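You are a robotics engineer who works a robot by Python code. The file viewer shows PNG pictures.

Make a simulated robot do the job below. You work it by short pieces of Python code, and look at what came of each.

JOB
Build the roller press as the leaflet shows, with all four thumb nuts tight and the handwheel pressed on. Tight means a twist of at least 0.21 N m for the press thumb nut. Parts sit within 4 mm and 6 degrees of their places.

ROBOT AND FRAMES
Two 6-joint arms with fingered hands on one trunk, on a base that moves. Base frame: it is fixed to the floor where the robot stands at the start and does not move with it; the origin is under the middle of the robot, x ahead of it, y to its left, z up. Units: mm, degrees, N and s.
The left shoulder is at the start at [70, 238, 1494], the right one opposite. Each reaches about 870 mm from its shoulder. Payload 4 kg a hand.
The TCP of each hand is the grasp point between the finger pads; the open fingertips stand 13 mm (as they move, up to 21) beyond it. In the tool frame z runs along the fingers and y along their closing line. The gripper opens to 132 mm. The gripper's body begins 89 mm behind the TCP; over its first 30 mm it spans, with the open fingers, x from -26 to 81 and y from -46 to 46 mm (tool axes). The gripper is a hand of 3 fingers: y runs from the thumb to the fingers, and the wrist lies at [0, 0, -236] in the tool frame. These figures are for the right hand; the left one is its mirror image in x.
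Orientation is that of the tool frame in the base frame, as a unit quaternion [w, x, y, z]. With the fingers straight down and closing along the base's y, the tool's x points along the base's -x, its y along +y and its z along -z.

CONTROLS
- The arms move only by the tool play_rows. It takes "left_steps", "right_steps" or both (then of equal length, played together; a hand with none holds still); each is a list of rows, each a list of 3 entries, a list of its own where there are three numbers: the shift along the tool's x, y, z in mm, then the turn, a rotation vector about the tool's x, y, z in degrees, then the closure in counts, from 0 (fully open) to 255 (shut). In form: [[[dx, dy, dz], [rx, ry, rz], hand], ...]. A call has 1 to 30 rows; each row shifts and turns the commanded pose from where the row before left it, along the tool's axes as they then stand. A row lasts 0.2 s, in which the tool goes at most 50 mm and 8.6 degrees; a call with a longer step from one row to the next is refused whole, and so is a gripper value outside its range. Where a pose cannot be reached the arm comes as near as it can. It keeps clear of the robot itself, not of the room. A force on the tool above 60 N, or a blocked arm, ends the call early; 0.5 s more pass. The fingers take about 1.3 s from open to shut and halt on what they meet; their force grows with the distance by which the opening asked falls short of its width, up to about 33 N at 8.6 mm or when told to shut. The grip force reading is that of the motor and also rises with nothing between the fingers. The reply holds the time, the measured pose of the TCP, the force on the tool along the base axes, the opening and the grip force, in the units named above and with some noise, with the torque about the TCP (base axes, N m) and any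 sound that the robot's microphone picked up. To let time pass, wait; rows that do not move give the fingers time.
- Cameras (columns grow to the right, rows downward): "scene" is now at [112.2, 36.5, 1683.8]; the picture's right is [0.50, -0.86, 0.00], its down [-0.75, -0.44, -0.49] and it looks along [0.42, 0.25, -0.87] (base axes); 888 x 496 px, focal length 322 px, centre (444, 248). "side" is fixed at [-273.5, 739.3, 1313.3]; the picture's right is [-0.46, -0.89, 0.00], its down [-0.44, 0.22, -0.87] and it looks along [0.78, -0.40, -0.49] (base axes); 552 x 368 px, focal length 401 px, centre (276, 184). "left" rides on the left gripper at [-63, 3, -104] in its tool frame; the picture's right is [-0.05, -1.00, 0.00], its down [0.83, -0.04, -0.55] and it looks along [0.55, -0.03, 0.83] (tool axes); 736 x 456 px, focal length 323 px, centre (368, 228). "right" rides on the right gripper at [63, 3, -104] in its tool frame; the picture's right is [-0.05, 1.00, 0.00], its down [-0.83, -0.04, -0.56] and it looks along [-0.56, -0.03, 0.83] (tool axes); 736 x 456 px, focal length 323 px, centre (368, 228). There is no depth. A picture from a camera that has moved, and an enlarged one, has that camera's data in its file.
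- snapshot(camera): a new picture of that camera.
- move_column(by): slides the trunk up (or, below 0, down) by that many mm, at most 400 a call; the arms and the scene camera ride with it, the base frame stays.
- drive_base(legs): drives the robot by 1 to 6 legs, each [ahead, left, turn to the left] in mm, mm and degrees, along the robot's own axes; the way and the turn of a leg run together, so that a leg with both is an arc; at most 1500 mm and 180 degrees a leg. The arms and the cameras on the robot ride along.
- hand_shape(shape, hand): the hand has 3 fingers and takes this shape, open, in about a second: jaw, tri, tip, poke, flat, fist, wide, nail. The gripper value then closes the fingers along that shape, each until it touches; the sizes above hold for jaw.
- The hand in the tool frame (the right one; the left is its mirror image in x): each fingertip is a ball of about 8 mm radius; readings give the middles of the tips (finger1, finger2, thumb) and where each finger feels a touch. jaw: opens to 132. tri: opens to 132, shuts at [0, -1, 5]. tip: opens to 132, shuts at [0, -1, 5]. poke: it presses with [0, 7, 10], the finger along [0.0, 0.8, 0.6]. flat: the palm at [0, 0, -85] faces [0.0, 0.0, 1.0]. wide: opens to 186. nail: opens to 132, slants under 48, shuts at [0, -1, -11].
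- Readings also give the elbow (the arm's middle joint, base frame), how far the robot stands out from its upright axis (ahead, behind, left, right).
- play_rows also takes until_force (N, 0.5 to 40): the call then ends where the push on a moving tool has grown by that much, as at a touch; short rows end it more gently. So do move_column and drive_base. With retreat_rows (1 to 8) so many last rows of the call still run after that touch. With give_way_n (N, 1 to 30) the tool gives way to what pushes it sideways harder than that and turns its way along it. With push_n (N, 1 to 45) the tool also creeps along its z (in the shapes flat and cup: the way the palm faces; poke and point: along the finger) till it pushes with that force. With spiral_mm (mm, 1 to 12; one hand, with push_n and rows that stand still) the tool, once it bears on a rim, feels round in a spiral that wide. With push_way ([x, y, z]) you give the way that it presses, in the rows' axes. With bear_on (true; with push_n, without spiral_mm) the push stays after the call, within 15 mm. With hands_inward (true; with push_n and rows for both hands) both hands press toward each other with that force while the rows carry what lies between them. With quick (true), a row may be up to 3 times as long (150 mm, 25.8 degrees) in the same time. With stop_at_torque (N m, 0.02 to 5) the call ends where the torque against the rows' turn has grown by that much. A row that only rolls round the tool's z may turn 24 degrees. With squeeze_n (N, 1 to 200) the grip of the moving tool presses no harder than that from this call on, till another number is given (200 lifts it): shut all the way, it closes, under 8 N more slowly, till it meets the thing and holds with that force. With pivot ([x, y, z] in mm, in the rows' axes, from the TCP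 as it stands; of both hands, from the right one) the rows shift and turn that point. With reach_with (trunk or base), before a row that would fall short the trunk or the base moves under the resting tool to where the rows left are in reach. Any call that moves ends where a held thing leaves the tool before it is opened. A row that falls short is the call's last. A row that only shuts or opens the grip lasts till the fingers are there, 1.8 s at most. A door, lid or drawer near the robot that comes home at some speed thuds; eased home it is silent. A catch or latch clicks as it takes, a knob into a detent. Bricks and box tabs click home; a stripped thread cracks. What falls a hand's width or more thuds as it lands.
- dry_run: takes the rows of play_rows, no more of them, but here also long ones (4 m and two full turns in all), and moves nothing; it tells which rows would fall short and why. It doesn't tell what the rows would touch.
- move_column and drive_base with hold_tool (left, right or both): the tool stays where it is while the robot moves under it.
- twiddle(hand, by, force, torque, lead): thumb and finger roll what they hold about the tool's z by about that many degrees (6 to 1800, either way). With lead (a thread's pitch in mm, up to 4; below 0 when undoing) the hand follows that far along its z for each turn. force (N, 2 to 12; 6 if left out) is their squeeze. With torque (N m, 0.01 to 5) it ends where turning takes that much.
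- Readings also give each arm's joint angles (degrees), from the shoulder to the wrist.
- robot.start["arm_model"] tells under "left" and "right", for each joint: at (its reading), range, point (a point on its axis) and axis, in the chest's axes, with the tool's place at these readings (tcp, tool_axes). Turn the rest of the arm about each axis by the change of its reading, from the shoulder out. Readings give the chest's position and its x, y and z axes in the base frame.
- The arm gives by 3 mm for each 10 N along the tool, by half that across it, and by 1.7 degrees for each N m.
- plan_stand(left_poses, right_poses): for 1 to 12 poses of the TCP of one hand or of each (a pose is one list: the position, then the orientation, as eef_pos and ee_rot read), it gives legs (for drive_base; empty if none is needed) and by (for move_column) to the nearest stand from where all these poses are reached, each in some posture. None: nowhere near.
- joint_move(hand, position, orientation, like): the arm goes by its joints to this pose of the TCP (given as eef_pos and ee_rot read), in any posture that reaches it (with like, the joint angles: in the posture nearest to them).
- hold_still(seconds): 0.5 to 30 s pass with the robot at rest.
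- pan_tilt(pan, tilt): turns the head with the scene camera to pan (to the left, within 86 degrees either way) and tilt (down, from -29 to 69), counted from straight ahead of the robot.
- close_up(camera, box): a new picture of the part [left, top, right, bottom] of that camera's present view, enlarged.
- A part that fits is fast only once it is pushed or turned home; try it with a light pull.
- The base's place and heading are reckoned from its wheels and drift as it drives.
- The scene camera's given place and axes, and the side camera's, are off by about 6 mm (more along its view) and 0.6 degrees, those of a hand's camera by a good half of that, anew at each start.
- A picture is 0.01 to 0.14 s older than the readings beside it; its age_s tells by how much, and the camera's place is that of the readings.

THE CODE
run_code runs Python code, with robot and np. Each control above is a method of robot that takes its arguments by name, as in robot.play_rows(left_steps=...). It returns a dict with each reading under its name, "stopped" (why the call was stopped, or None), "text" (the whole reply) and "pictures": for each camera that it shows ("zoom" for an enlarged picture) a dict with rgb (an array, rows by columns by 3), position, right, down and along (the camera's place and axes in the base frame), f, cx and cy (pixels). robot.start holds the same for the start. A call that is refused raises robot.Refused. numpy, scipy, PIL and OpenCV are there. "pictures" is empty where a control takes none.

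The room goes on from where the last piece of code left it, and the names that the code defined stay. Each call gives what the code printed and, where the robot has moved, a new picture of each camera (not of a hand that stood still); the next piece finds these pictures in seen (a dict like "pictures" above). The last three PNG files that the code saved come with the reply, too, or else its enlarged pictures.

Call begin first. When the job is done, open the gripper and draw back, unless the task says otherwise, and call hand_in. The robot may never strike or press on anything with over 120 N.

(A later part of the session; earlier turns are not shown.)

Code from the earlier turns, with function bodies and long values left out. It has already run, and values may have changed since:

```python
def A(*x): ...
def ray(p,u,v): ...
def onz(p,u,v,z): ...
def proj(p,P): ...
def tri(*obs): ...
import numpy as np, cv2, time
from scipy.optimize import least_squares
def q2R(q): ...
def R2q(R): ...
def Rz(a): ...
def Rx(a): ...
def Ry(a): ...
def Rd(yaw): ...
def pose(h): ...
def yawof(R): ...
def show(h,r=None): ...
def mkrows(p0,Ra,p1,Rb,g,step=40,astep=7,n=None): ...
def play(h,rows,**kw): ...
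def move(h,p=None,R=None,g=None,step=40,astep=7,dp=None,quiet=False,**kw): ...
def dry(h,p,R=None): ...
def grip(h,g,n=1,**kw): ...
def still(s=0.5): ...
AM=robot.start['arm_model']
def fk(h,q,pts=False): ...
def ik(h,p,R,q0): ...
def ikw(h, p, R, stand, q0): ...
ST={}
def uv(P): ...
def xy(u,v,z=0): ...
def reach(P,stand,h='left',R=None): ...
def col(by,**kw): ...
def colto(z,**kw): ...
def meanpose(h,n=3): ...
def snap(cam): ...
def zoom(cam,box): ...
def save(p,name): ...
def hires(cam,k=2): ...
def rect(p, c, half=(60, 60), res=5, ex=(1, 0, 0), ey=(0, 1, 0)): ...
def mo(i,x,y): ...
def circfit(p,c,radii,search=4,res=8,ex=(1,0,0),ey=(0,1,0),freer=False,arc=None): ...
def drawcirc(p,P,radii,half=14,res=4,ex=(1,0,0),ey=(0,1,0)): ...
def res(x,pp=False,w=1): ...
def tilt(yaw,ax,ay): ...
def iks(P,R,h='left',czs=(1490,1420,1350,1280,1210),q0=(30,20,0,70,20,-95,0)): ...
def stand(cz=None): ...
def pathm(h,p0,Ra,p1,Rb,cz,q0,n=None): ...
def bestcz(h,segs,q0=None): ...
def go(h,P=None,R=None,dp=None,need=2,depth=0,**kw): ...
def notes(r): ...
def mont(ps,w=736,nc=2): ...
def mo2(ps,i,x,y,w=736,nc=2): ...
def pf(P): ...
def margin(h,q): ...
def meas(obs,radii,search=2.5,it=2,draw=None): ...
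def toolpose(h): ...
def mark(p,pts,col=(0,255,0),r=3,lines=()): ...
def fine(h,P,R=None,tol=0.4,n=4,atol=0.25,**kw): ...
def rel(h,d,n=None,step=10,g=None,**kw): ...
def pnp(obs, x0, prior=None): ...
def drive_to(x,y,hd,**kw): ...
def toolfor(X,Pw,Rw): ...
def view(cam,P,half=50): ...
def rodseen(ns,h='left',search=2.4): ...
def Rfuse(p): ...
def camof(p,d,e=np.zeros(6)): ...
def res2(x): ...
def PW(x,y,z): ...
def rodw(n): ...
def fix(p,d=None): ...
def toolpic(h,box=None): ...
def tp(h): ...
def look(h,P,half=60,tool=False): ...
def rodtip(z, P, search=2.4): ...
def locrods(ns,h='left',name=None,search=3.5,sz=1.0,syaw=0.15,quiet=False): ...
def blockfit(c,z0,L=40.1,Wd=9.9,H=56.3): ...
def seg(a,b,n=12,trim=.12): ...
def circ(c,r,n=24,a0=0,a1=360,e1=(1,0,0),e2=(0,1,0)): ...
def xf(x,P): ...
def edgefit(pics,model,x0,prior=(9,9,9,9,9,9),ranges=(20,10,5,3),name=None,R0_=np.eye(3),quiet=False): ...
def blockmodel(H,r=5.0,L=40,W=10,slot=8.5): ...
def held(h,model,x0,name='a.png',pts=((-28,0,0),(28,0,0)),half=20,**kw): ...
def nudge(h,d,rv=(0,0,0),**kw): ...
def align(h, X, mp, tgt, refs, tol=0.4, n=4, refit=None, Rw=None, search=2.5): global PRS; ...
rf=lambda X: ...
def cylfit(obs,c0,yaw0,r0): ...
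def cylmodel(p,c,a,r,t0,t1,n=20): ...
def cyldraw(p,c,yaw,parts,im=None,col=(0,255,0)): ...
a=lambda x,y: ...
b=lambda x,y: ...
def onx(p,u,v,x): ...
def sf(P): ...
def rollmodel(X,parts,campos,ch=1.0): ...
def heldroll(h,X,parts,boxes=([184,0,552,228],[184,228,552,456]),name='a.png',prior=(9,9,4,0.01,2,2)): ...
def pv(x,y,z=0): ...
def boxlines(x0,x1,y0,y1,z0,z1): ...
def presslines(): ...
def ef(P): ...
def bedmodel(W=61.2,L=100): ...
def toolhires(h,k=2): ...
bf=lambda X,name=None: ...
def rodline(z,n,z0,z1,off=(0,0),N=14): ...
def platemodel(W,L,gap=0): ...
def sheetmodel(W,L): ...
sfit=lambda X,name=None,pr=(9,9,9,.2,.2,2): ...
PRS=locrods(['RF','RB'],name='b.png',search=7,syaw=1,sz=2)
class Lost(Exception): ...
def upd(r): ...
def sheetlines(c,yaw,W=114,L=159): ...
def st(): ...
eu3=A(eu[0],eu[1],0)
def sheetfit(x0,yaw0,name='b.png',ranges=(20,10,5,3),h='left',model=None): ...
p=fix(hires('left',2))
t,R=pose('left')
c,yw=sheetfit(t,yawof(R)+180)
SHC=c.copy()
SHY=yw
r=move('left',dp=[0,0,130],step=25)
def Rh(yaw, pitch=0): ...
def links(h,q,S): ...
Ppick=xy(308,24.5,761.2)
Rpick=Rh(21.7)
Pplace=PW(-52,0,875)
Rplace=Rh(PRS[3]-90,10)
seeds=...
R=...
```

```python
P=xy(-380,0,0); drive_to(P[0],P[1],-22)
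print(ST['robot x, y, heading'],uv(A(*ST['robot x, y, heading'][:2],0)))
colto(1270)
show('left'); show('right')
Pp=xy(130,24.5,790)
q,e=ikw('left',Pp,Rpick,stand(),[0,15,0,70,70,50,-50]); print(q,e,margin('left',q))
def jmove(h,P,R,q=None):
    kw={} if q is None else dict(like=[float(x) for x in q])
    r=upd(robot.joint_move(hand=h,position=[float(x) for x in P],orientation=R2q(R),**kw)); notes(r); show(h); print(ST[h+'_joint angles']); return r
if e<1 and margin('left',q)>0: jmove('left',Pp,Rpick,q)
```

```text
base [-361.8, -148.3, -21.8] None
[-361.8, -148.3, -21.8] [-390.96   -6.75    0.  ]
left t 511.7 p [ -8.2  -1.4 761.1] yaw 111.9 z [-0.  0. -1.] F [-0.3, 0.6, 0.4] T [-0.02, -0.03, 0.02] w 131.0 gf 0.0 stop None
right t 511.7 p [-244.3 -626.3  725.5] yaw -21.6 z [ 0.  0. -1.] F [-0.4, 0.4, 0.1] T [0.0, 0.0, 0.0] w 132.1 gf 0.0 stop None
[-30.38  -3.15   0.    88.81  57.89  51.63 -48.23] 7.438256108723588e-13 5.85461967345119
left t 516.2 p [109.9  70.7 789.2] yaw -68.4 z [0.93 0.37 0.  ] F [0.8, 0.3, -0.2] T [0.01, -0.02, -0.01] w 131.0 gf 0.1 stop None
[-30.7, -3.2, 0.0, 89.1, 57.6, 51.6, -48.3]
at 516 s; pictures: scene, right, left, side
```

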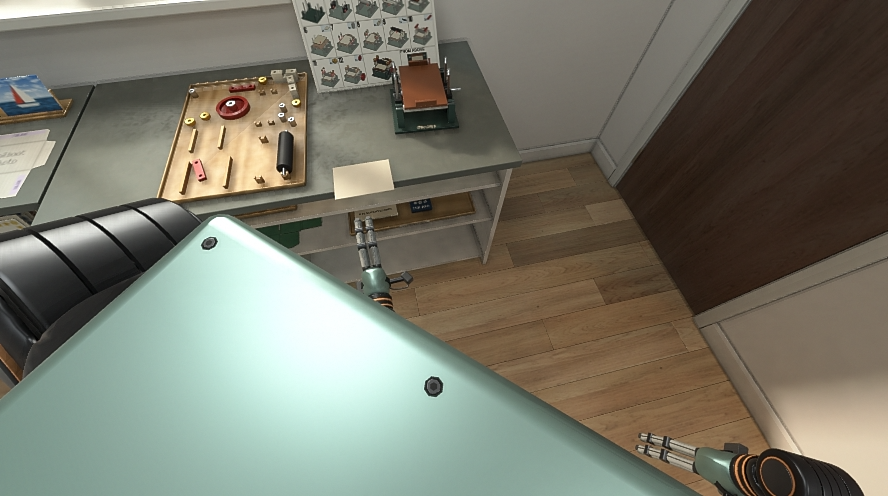

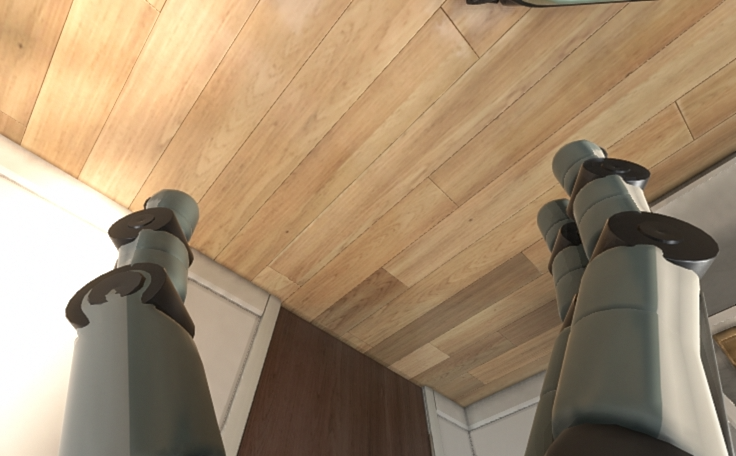

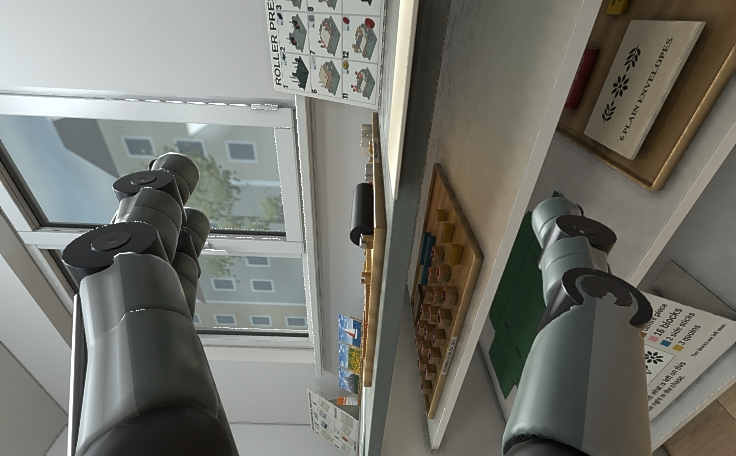

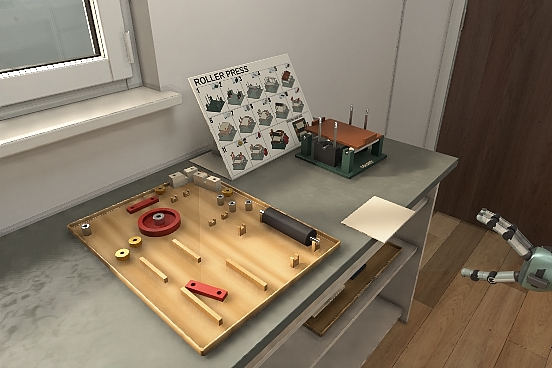

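```python
grip('left',170,squeeze_n=200)
go('left',xy(250,-10,830),Rh(21.7,20))
p=fix(hires('left',2))
FULL=[seg((-79.5,s*57,0),(79.5,s*57,0),20) for s in(-1,1)]+[seg((s*79.5,-57,0),(s*79.5,57,0),14) for s in(-1,1)]
save(mark(p,[],lines=sheetlines(A(SHC[0],SHC[1],763),SHY)+sheetlines(A(SHC[0],SHC[1],759.2),SHY)),'a.png')
```

```text
left t 518.5 p [110.   70.4 789.7] yaw -68.4 z [0.93 0.37 0.  ] F [-0.4, -0.4, 0.3] T [0.03, 0.0, -0.01] w 41.8 gf 0.1 stop None
left t 520.0 p [236.8  81.2 829.6] yaw -68.2 z [ 0.87  0.35 -0.34] F [-0.1, -0.5, -0.3] T [0.01, 0.0, 0.01] w 44.8 gf 0.1 stop None
at 520 s; pictures: scene, left, side, a.png
```

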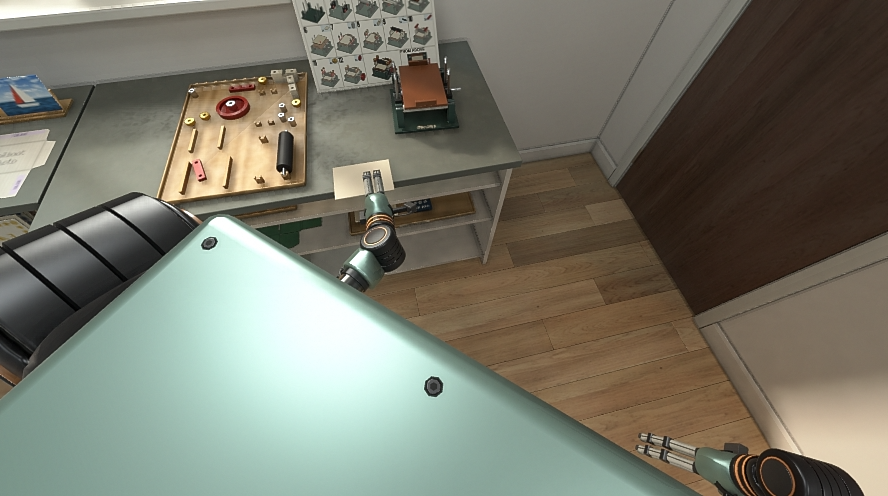

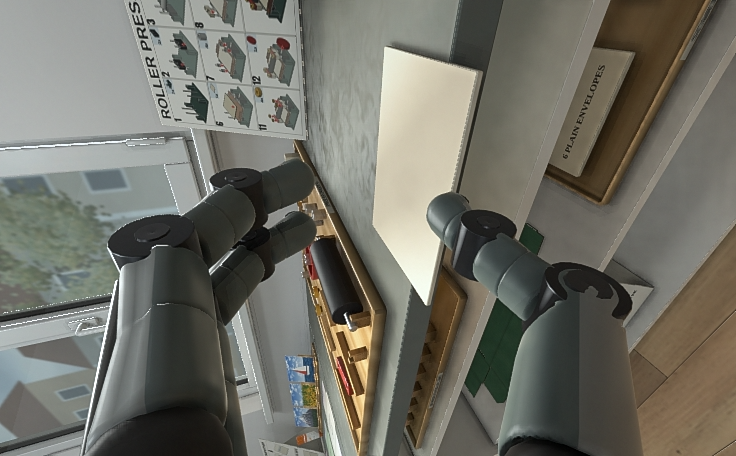

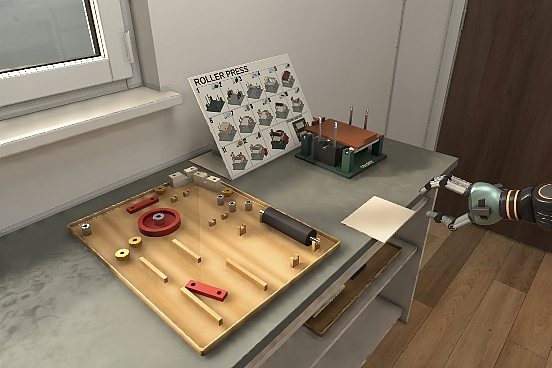

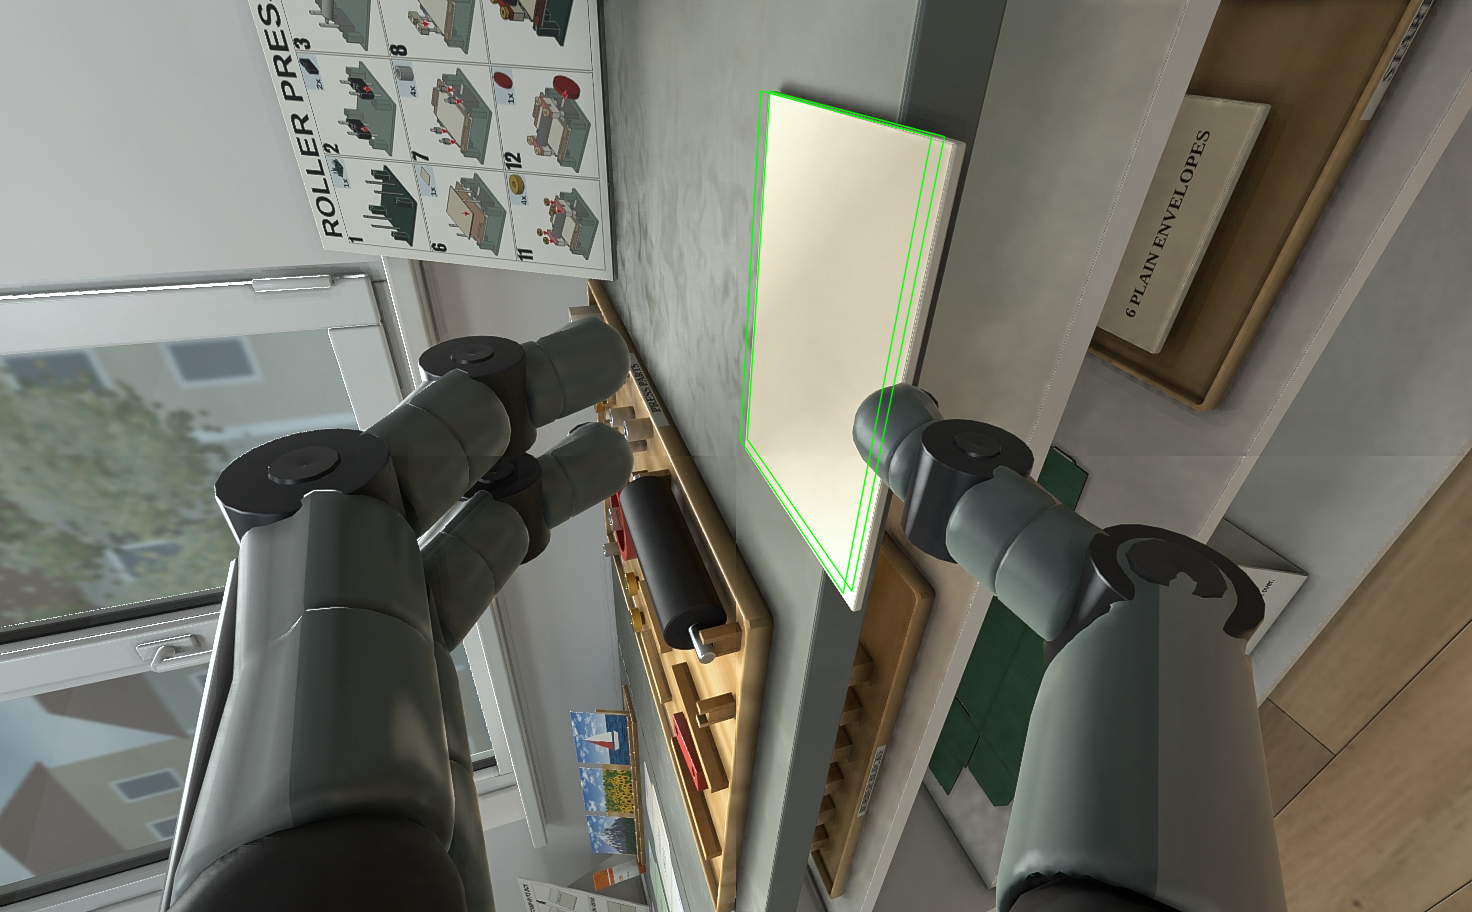

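```python
cs=[((1,-1),(770,93)),((-1,-1),(952,141)),((-1,1),(850,608)),((1,1),(748,443))]
def cf(x): return np.concatenate([proj(p,x[:3]+Rz(x[3])@A(a*57,b*79.5,0))-A(*u) for (a,b),u in cs])
so=least_squares(cf,[SHC[0],SHC[1],763,21.7]); print(so.x,uv(so.x[:3]),so.fun.round(1))
SH2=so.x.copy()
a=Rz(SH2[3])@A(1,0,0)
Pg=SH2[:3]+a*(-57+11-5)+A(0,0,-2); print(uv(Pg))
Rpick=Rh(SH2[3])
go('left',Pg-50*a,Rpick); fine('left',Pg-30*a,Rpick)
p2=fix(hires('left',2))
save(mark(p2,[],lines=sheetlines(SH2[:3],SH2[3]+90)+sheetlines(SH2[:3]-A(0,0,4),SH2[3]+90)),'a.png')
```

```text
[317.39 149.73 762.68  21.31] [350.1   24.21 762.68] [-0.4 -2.  -0.2  1.2  2.4 -2.  -2.3  2.9]
[299.1   24.2  760.68]
left t 521.1 p [224.5 114.8 761. ] yaw -68.7 z [0.93 0.36 0.  ] F [-0.9, -0.4, 0.7] T [-0.01, 0.02, 0.02] w 44.8 gf 0.1 stop None
left fine 4 at [241.7 120.9 761.4] err [-0.23  0.61  0.72] aerr 0.28 F [-0.1, -0.2, 0.9]
at 524 s; pictures: scene, left, side, a.png
```

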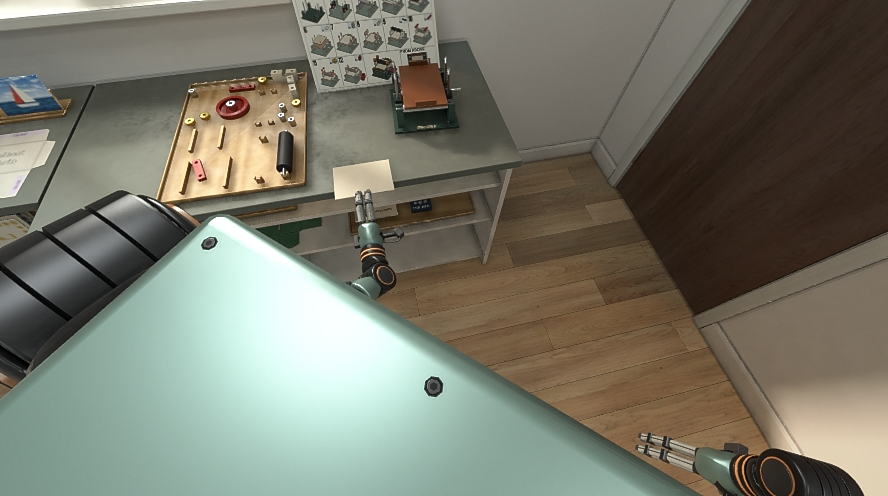

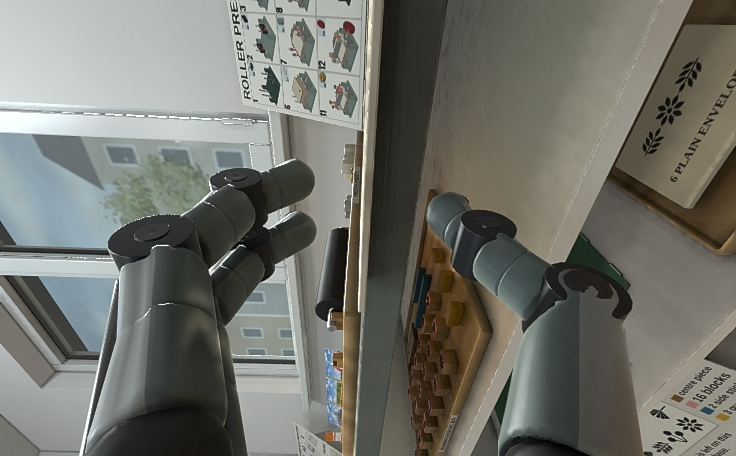

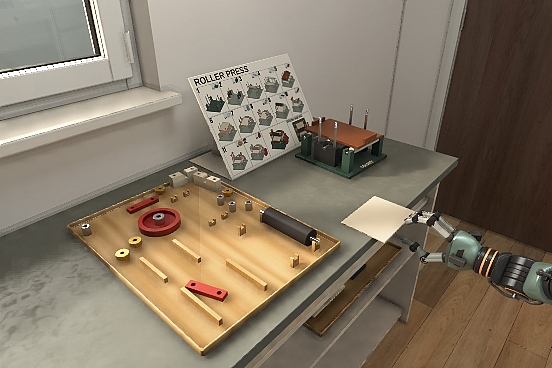

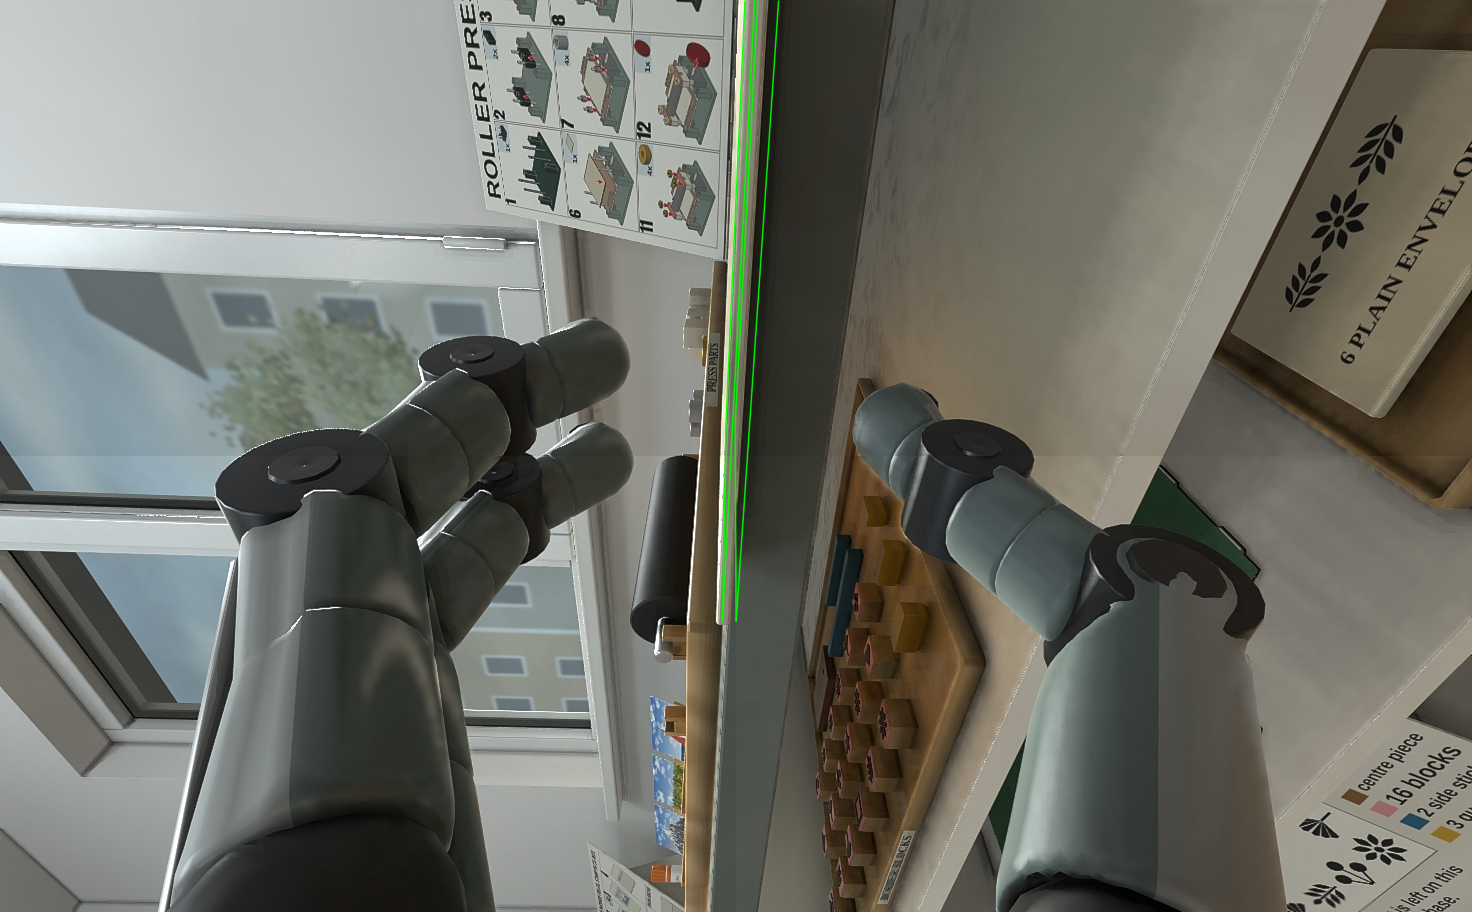

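```python
Pg=SH2[:3]+a*(-57+14-5); Pg[2]=762.8
move('left',Pg,Rpick,step=8); fine('left',Pg,Rpick,n=2)
grip('left',225); st()
try:
    r=play('left',[[[0,0,0],[0,0,0],255]]*3,squeeze_n=22); notes(r); st()
    still(0.5); st()
    r=move('left',dp=[0,0,18],step=5); st()
    r=move('left',dp=45*a,step=15); st()
    save(hires('left',2),'a.png')
    for i in range(4): still(2.0); st()
    save(hires('left',2),'b.png')
except Lost: print('lost'); st()
```

```text
left t 524.9 p [272.1 130.2 763.9] yaw -68.8 z [0.93 0.36 0.  ] F [-0.3, -0.3, 0.1] T [0.01, 0.04, -0.03] w 44.8 gf 0.1 stop None
left fine 2 at [274.1 130.7 763.4] err [ 1.43 -1.59  0.6 ] aerr 0.36 F [0.0, -0.7, 0.3]
left t 527.5 p [273.8 131.  763.5] yaw -68.4 z [0.93 0.37 0.  ] F [-0.4, -1.1, -0.6] T [0.01, 0.02, -0.02] w 14.4 gf 0.0 stop None
  t 527.5 w 14.4 gf 0.0 z 763.5 F [-0.4, -1.1, -0.6] tips [[-12.3, 12.4, 3.5], [12.3, 12.7, 4.0], [-0.8, -12.5, 2.7]] touch None
  t 529.1 w 0.4 gf 22.2 z 763.5 F [-0.1, -0.5, 0.2] tips [[-11.8, 6.7, 4.9], [12.2, 5.9, 4.7], [-0.2, -9.2, 3.5]] touch [[-12.1, 0.6, 4.1], [10.9, 1.4, 5.1], [0.4, -3.0, 4.0]]
  t 529.6 w 0.4 gf 21.9 z 763.6 F [-0.4, 0.3, -0.2] tips [[-11.8, 6.7, 4.9], [12.2, 5.9, 4.7], [-0.2, -9.2, 3.5]] touch [[-11.8, 0.8, 3.1], [11.4, 1.3, 4.9], [-0.2, -3.2, 3.7]]
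left t 530.9 p [274.6 131.7 780.1] yaw -68.4 z [0.93 0.37 0.  ] F [-0.6, 0.3, -0.4] T [0.01, 0.01, -0.04] w 0.5 gf 21.8 stop None
  t 530.9 w 0.5 gf 21.8 z 780.1 F [-0.6, 0.3, -0.4] tips [[-11.8, 6.7, 4.9], [12.2, 5.9, 4.7], [0.1, -9.0, 3.1]] touch [[-11.3, 1.6, 3.8], [10.5, 0.3, 5.4], [-0.5, -3.0, 3.7]]
left t 531.9 p [298.3 142.2 782.8] yaw -68.3 z [ 0.93  0.37 -0.01] F [-36.7, -13.2, 11.7] T [-0.26, 0.81, 0.05] w 2.2 gf 22.2 stop None
  t 531.9 w 2.2 gf 22.2 z 782.8 F [-36.7, -13.2, 11.7] tips [[-11.9, 9.1, 4.9], [12.5, 8.3, 5.7], [-0.5, -5.0, 1.2]] touch [[-12.0, 3.5, 4.1], [11.8, 3.4, 4.5], [-0.1, -21.3, -7.3]]
  t 533.9 w 2.2 gf 22.0 z 782.6 F [-38.6, -13.2, 12.1] tips [[-11.9, 9.1, 4.9], [12.5, 8.3, 5.7], [-0.5, -5.0, 1.2]] touch [[-11.7, 4.0, 4.3], [11.1, 4.1, 5.4], [-0.2, -21.8, -5.9]]
  t 535.9 w 2.2 gf 22.2 z 782.6 F [-39.3, -12.8, 13.1] tips [[-11.9, 9.1, 4.9], [12.5, 8.3, 5.7], [-0.5, -5.0, 1.2]] touch [[-12.0, 3.8, 4.3], [11.1, 4.5, 5.1], [-0.2, -21.9, -7.5]]
  t 537.9 w 2.2 gf 22.6 z 782.6 F [-39.1, -14.3, 13.0] tips [[-11.9, 9.1, 4.9], [12.5, 8.3, 5.7], [-0.5, -5.0, 1.2]] touch [[-12.4, 3.4, 3.5], [10.5, 3.8, 5.0], [-0.5, -21.7, -6.5]]
  t 539.9 w 2.2 gf 21.9 z 782.6 F [-38.5, -13.7, 12.7] tips [[-11.9, 9.1, 4.9], [12.5, 8.3, 5.7], [-0.5, -5.0, 1.2]] touch [[-12.4, 4.2, 3.7], [10.8, 3.6, 5.2], [-0.2, -21.8, -7.2]]
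at 540 s; pictures: scene, right, left, side, a.png, b.png
```

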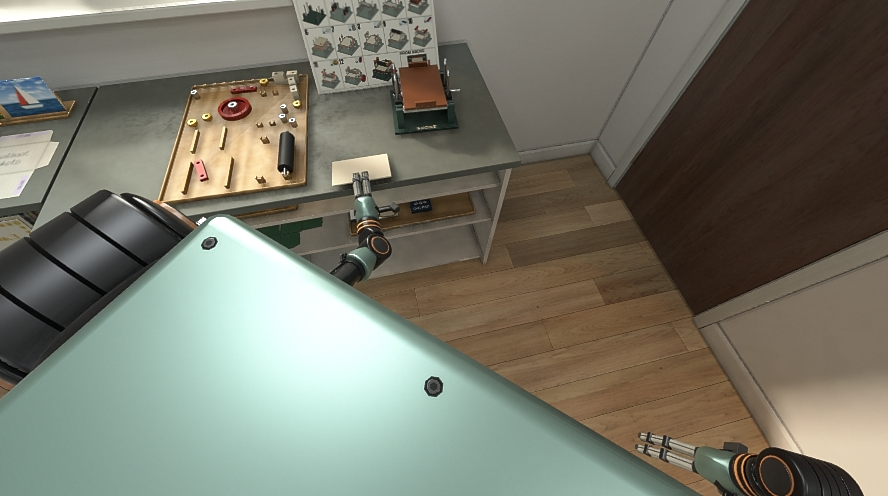

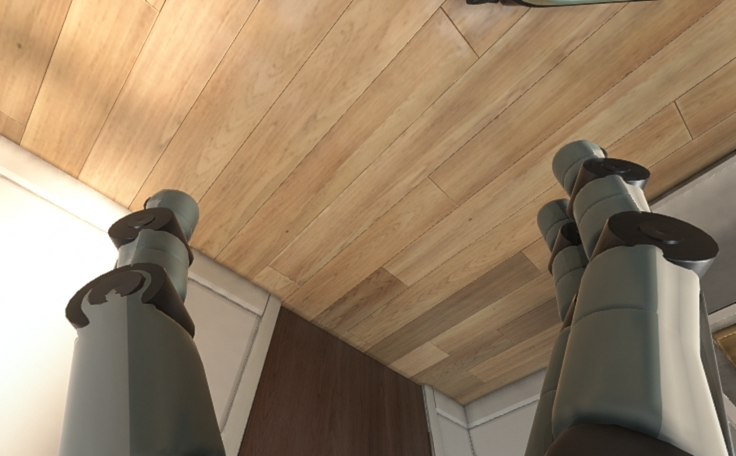

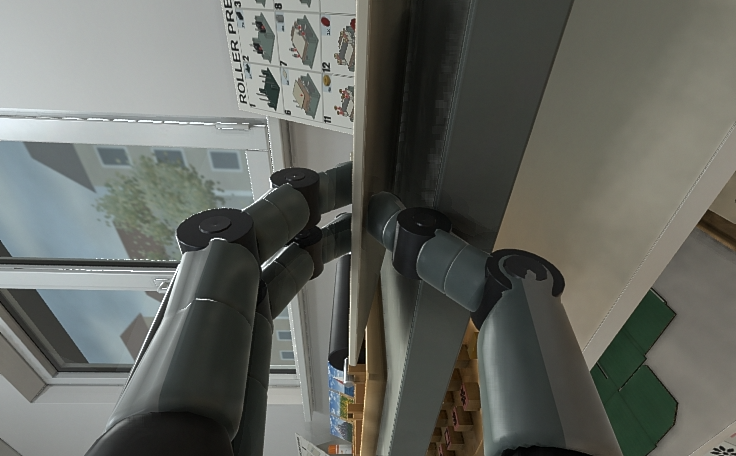

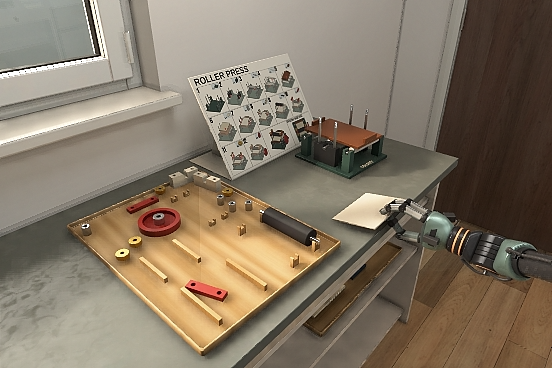

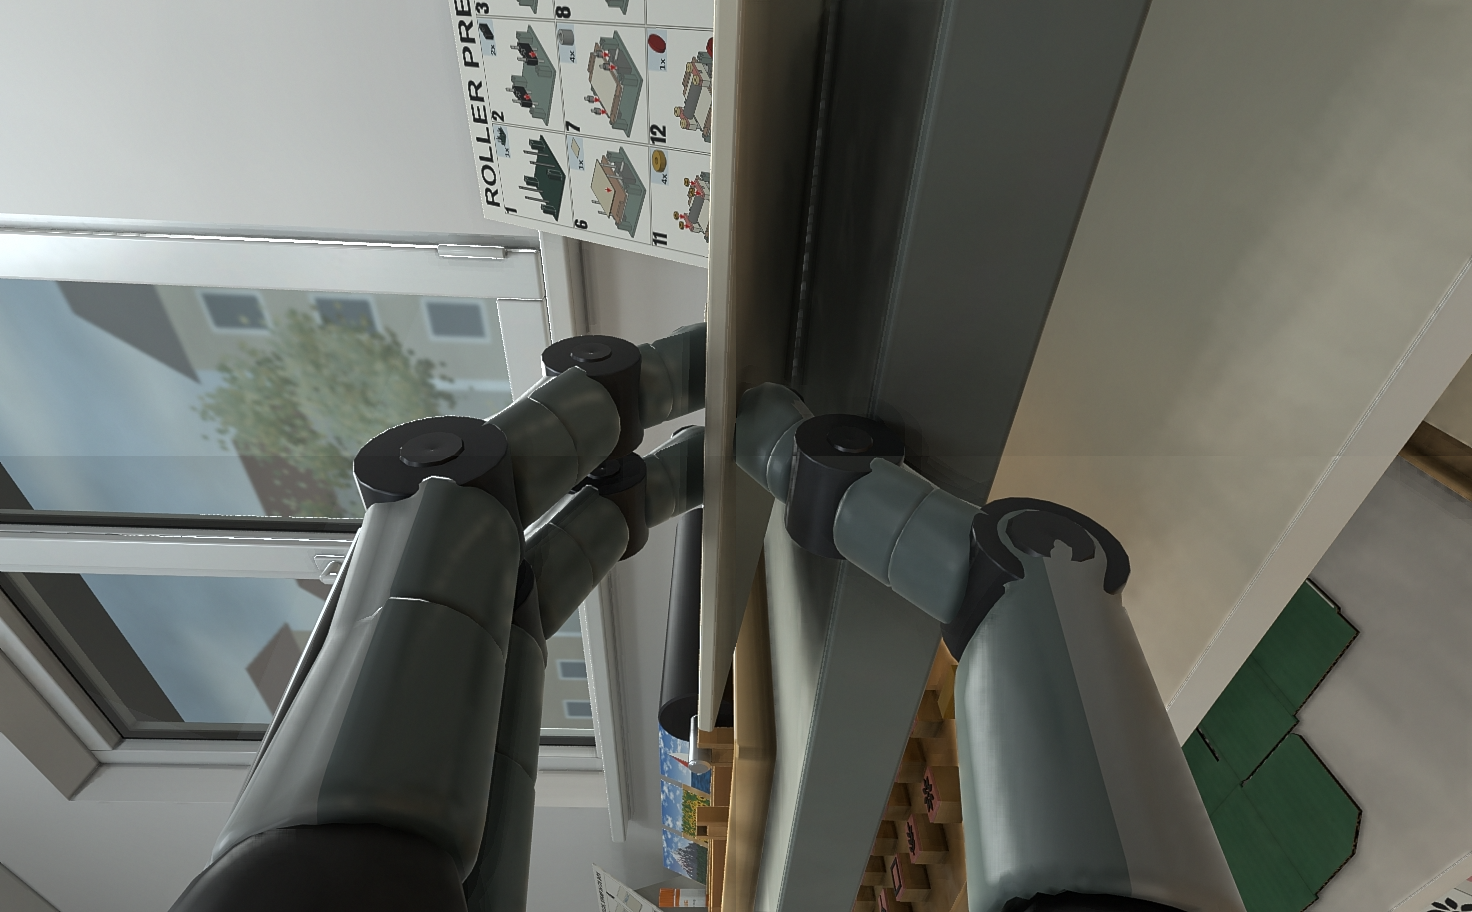

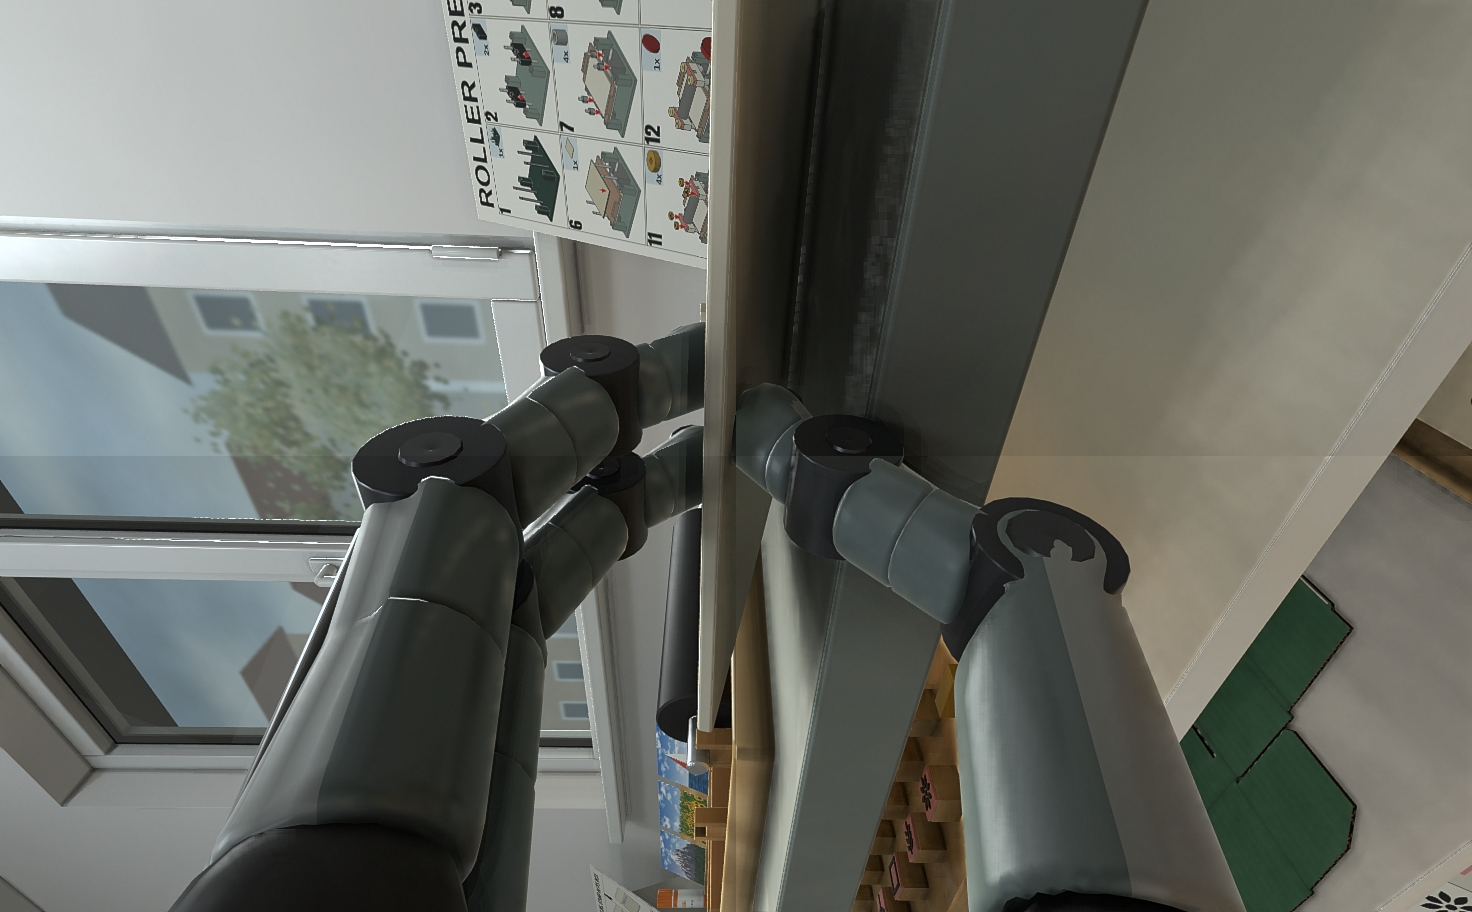

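```python
try:
    r=play('left',[[[0,0,-10],[0,0,0],255]]*3); notes(r); st()
    r=move('left',dp=[0,0,45],step=12); st()
    save(hires('left',2),'a.png')
    still(2.0); st()
    save(view('side',pose('left')[0],120),'b.png')
except Lost: print('lost'); st()
```

```text
t 540.9 w 0.7 gf 21.9 z 782.3 F [-0.2, -0.9, -0.3] tips [[-11.0, 8.4, 5.4], [11.5, 8.4, 6.5], [0.4, -7.1, 2.8]] touch [[-12.1, 3.4, 4.1], [11.4, 3.5, 4.6], [-0.1, -0.3, 3.9]]
left t 542.1 p [287.4 138.8 826.5] yaw -68.4 z [0.93 0.37 0.  ] F [-0.3, 0.6, 0.0] T [0.04, 0.0, -0.03] w 0.6 gf 22.1 stop None
  t 542.1 w 0.6 gf 22.1 z 826.5 F [-0.3, 0.6, 0.0] tips [[-11.0, 8.4, 5.4], [11.5, 8.4, 6.5], [0.4, -7.1, 2.8]] touch [[-12.4, 2.8, 4.0], [11.5, 2.9, 4.4], [-0.1, -0.9, 4.5]]
  t 544.1 w 0.6 gf 21.6 z 825.6 F [0.5, -0.3, 0.2] tips [[-11.0, 8.4, 5.4], [11.5, 8.4, 6.5], [0.4, -7.1, 2.8]] touch [[-11.5, 3.1, 4.3], [10.5, 2.9, 4.4], [0.0, -1.4, 4.3]]
at 544 s; pictures: scene, right, left, side, a.png, b.png
```

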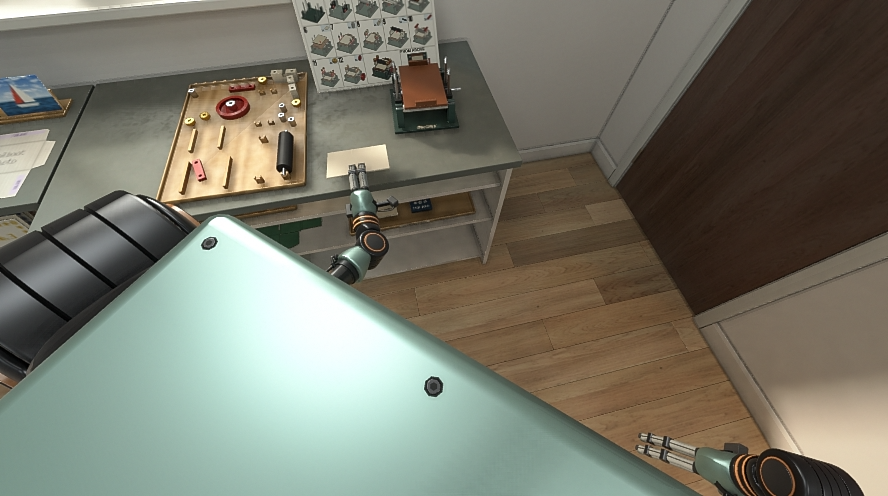

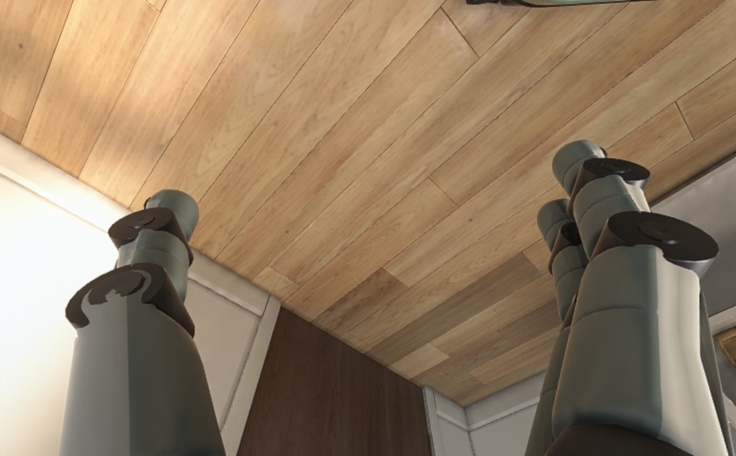

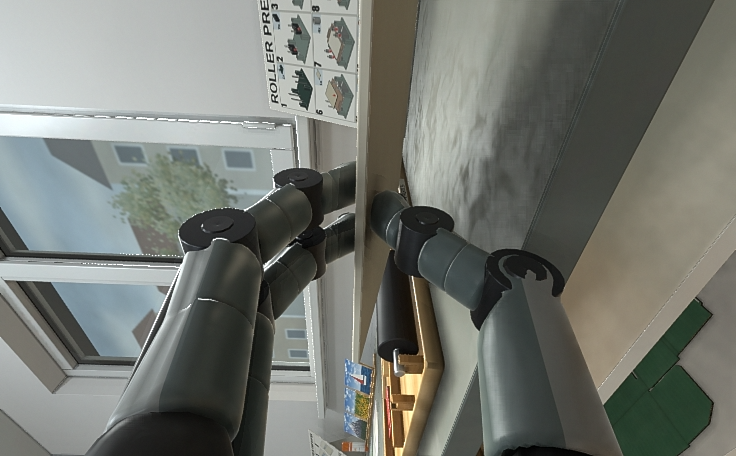

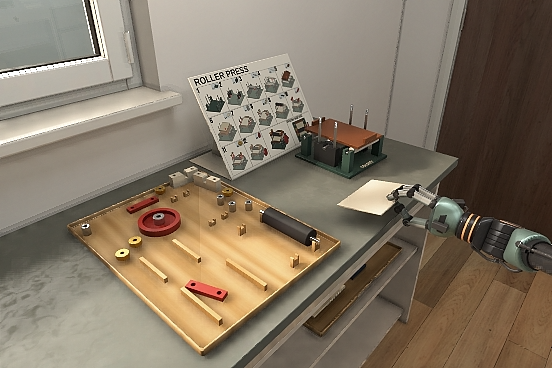

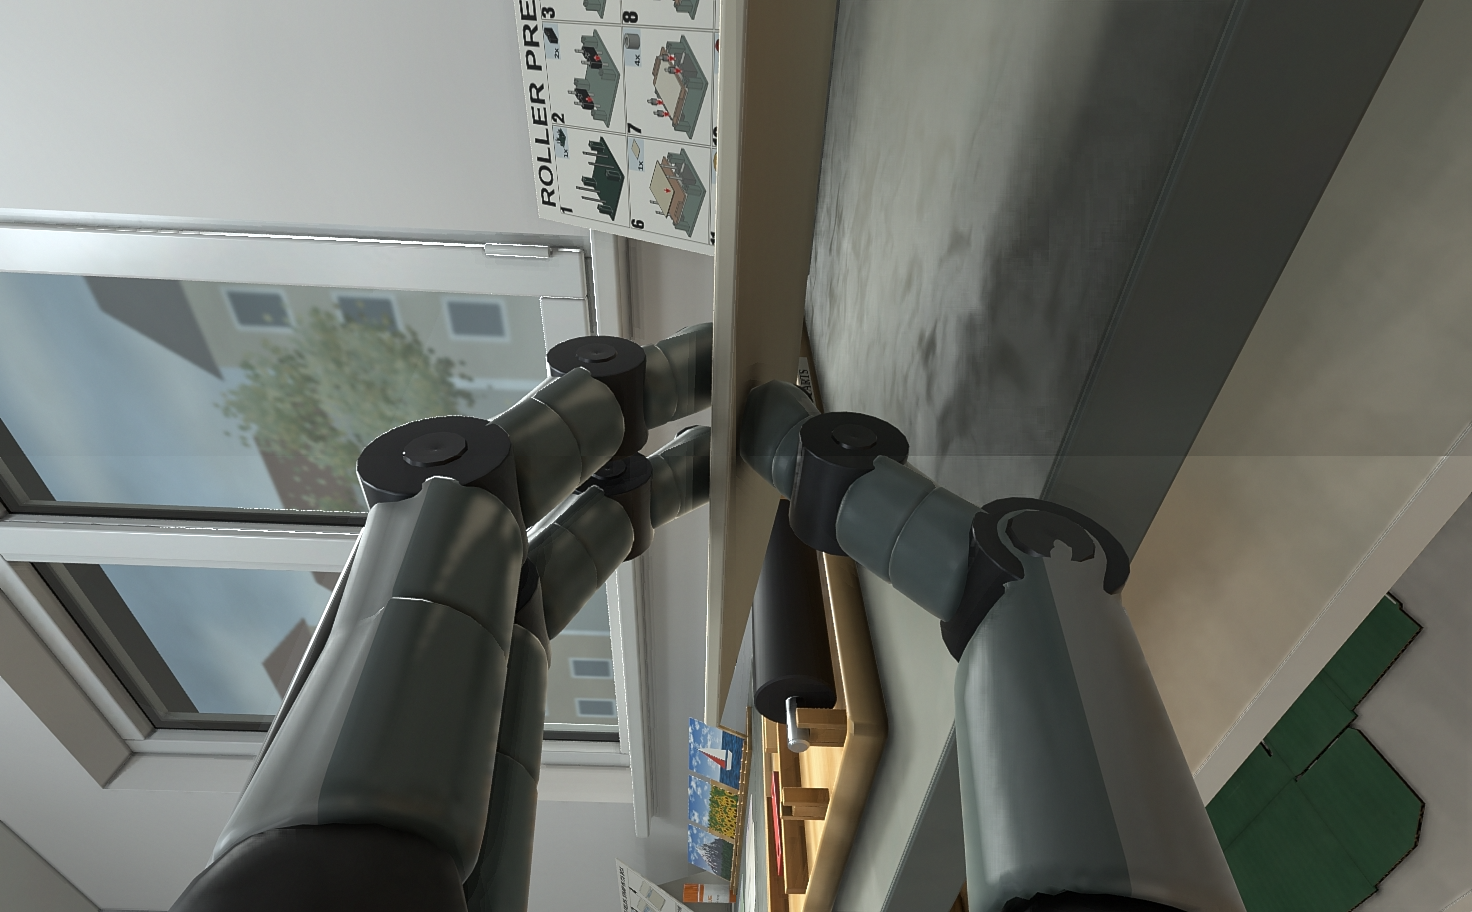

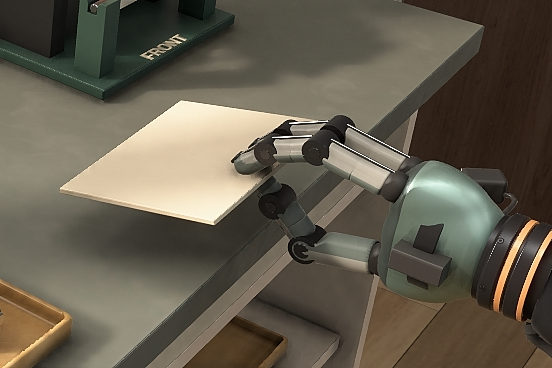

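```python
RS=np.array([[0,1,0],[0,0,1],[1,0,0]],float)
def sheetinhand(X,name='a.png',ranges=(14,7,3)):
    m=[seg((-57,-55,2),(-57,79.5,2),20,.03),seg((-57,-55,-2),(-57,79.5,-2),20,.03),seg((-45,79.5,-2),(10,79.5,-2),10),seg((57,-79.5,-2),(57,10,-2),14),seg((-57,79.5,-1.5),(-57,79.5,1.5),6)]
    pics=[toolpic('left',b) for b in ([184,0,552,228],[184,200,552,428])]
    return edgefit(pics,m,X,prior=(2,3,5,6,1,3),R0_=RS,name=name,ranges=ranges)
XS=sheetinhand([0,-6,47,10,0,0],ranges=(24,14,7,3))
pt=toolhires('left') if 'toolhires' in globals() else None
if pt is not None:
    for nm,u in(('thumb DIP',(856,437)),('thumb PIP',(1050,533)),('f DIP',(597,353)),('f PIP',(433,447))):
        d=pt['along']+(u[0]-pt['cx'])/pt['f']*pt['right']+(u[1]-pt['cy'])/pt['f']*pt['down']
        xx=-9.5 if 'thumb' in nm else -21
        print(nm,pt['position']+d*(xx-pt['position'][0])/d[0])
print(ST['left_joint angles'],stand())
```

```text
fit [ 2.45 -8.71 47.05 13.05 -0.39 -0.34] med res 0.43 74
thumb DIP [ -9.5  -18.62 -14.54]
thumb PIP [ -9.5  -42.14 -37.95]
f DIP [-21.    24.67 -10.74]
f PIP [-21.    39.56 -39.95]
[-11.3, 15.6, 0.0, 80.6, 84.0, 44.6, -60.3] (-359.2, -151.0, np.float64(-21.556684535572735), 1270.4)
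at 544 s; pictures: a.png
```

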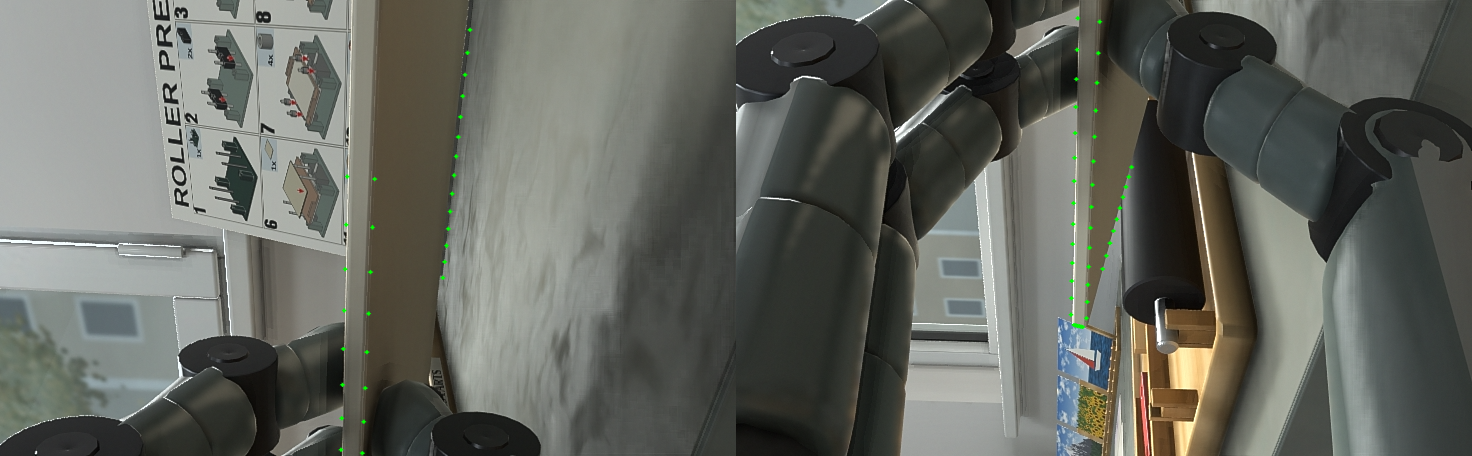

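```python
try:
    col(160); st()
    P=xy(-150,0,0); drive_to(P[0],P[1],-22); st(); show('left'); print(uv(pose('left')[0]))
    XS=sheetinhand(XS,ranges=(7,3))
    S=stand(); print(S)
    Pt=xy(uv(PW(-54,0,0))[0]-150,uv(PW(-54,0,0))[1],1020); Rt=Rh(PRS[3]-90,0)
    q,e=ikw('left',Pt,Rt,S,[10,28,0,48,121,-69,-115]); print(q,e,margin('left',q))
    q0=np.array(ST['left_joint angles'])
    for s_ in np.linspace(0,1,7):
        pp,RR=fk('left',q0+(q-q0)*s_); C=Rz(S[2]); print(uv(C@pp+A(S[0],S[1],S[3])).round(0),(C@RR)[:,1].round(2))
except Lost: print('lost'); st()
```

```text
t 546.5 w 0.0 gf 21.9 z 985.6 F [0.4, -0.2, 0.0] tips [[-11.8, 8.5, 6.1], [11.5, 8.4, 6.5], [0.3, -5.3, 2.8]] touch [[-12.3, 5.0, 3.4], [11.2, 3.3, 5.2], [0.4, -0.4, 4.0]]
base [-144.6, -53.0, -21.3] None
  t 549.0 w 0.1 gf 21.7 z 985.4 F [0.3, 0.1, 0.7] tips [[-11.8, 8.5, 6.1], [12.3, 8.7, 5.3], [0.3, -5.5, 2.0]] touch [[-12.3, 3.8, 3.6], [11.1, 4.2, 5.2], [0.0, 0.1, 4.0]]
left t 549.0 p [505.7 238.5 985.4] yaw -68.4 z [0.93 0.37 0.  ] F [0.3, 0.1, 0.7] T [0.0, 0.0, 0.0] w 0.1 gf 21.7 stop None
[557.79  38.51 985.4 ]
fit [  3.48 -10.45  47.35  13.98  -0.32  -0.43] med res 0.66 47
(-142.4, -49.6, np.float64(-21.56201347203147), 1429.4)
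[   7.34   30.05    0.     56.44  130.77  -69.55 -113.01] 2.8211655813419684e-12 33.22719109507335
[556.  40. 989.] [-0.01 -0.    1.  ]
[572.  -9. 940.] [ 0.2  -0.03  0.98]
[567. -57. 910.] [ 0.32 -0.09  0.94]
[548. -99. 903.] [ 0.35 -0.15  0.92]
[ 522. -130.  922.] [ 0.29 -0.17  0.94]
[ 493. -144.  963.] [ 0.17 -0.13  0.98]
[ 466. -138. 1020.] [-0. -0.  1.]
at 549 s; pictures: scene, right, left, side, a.png
```

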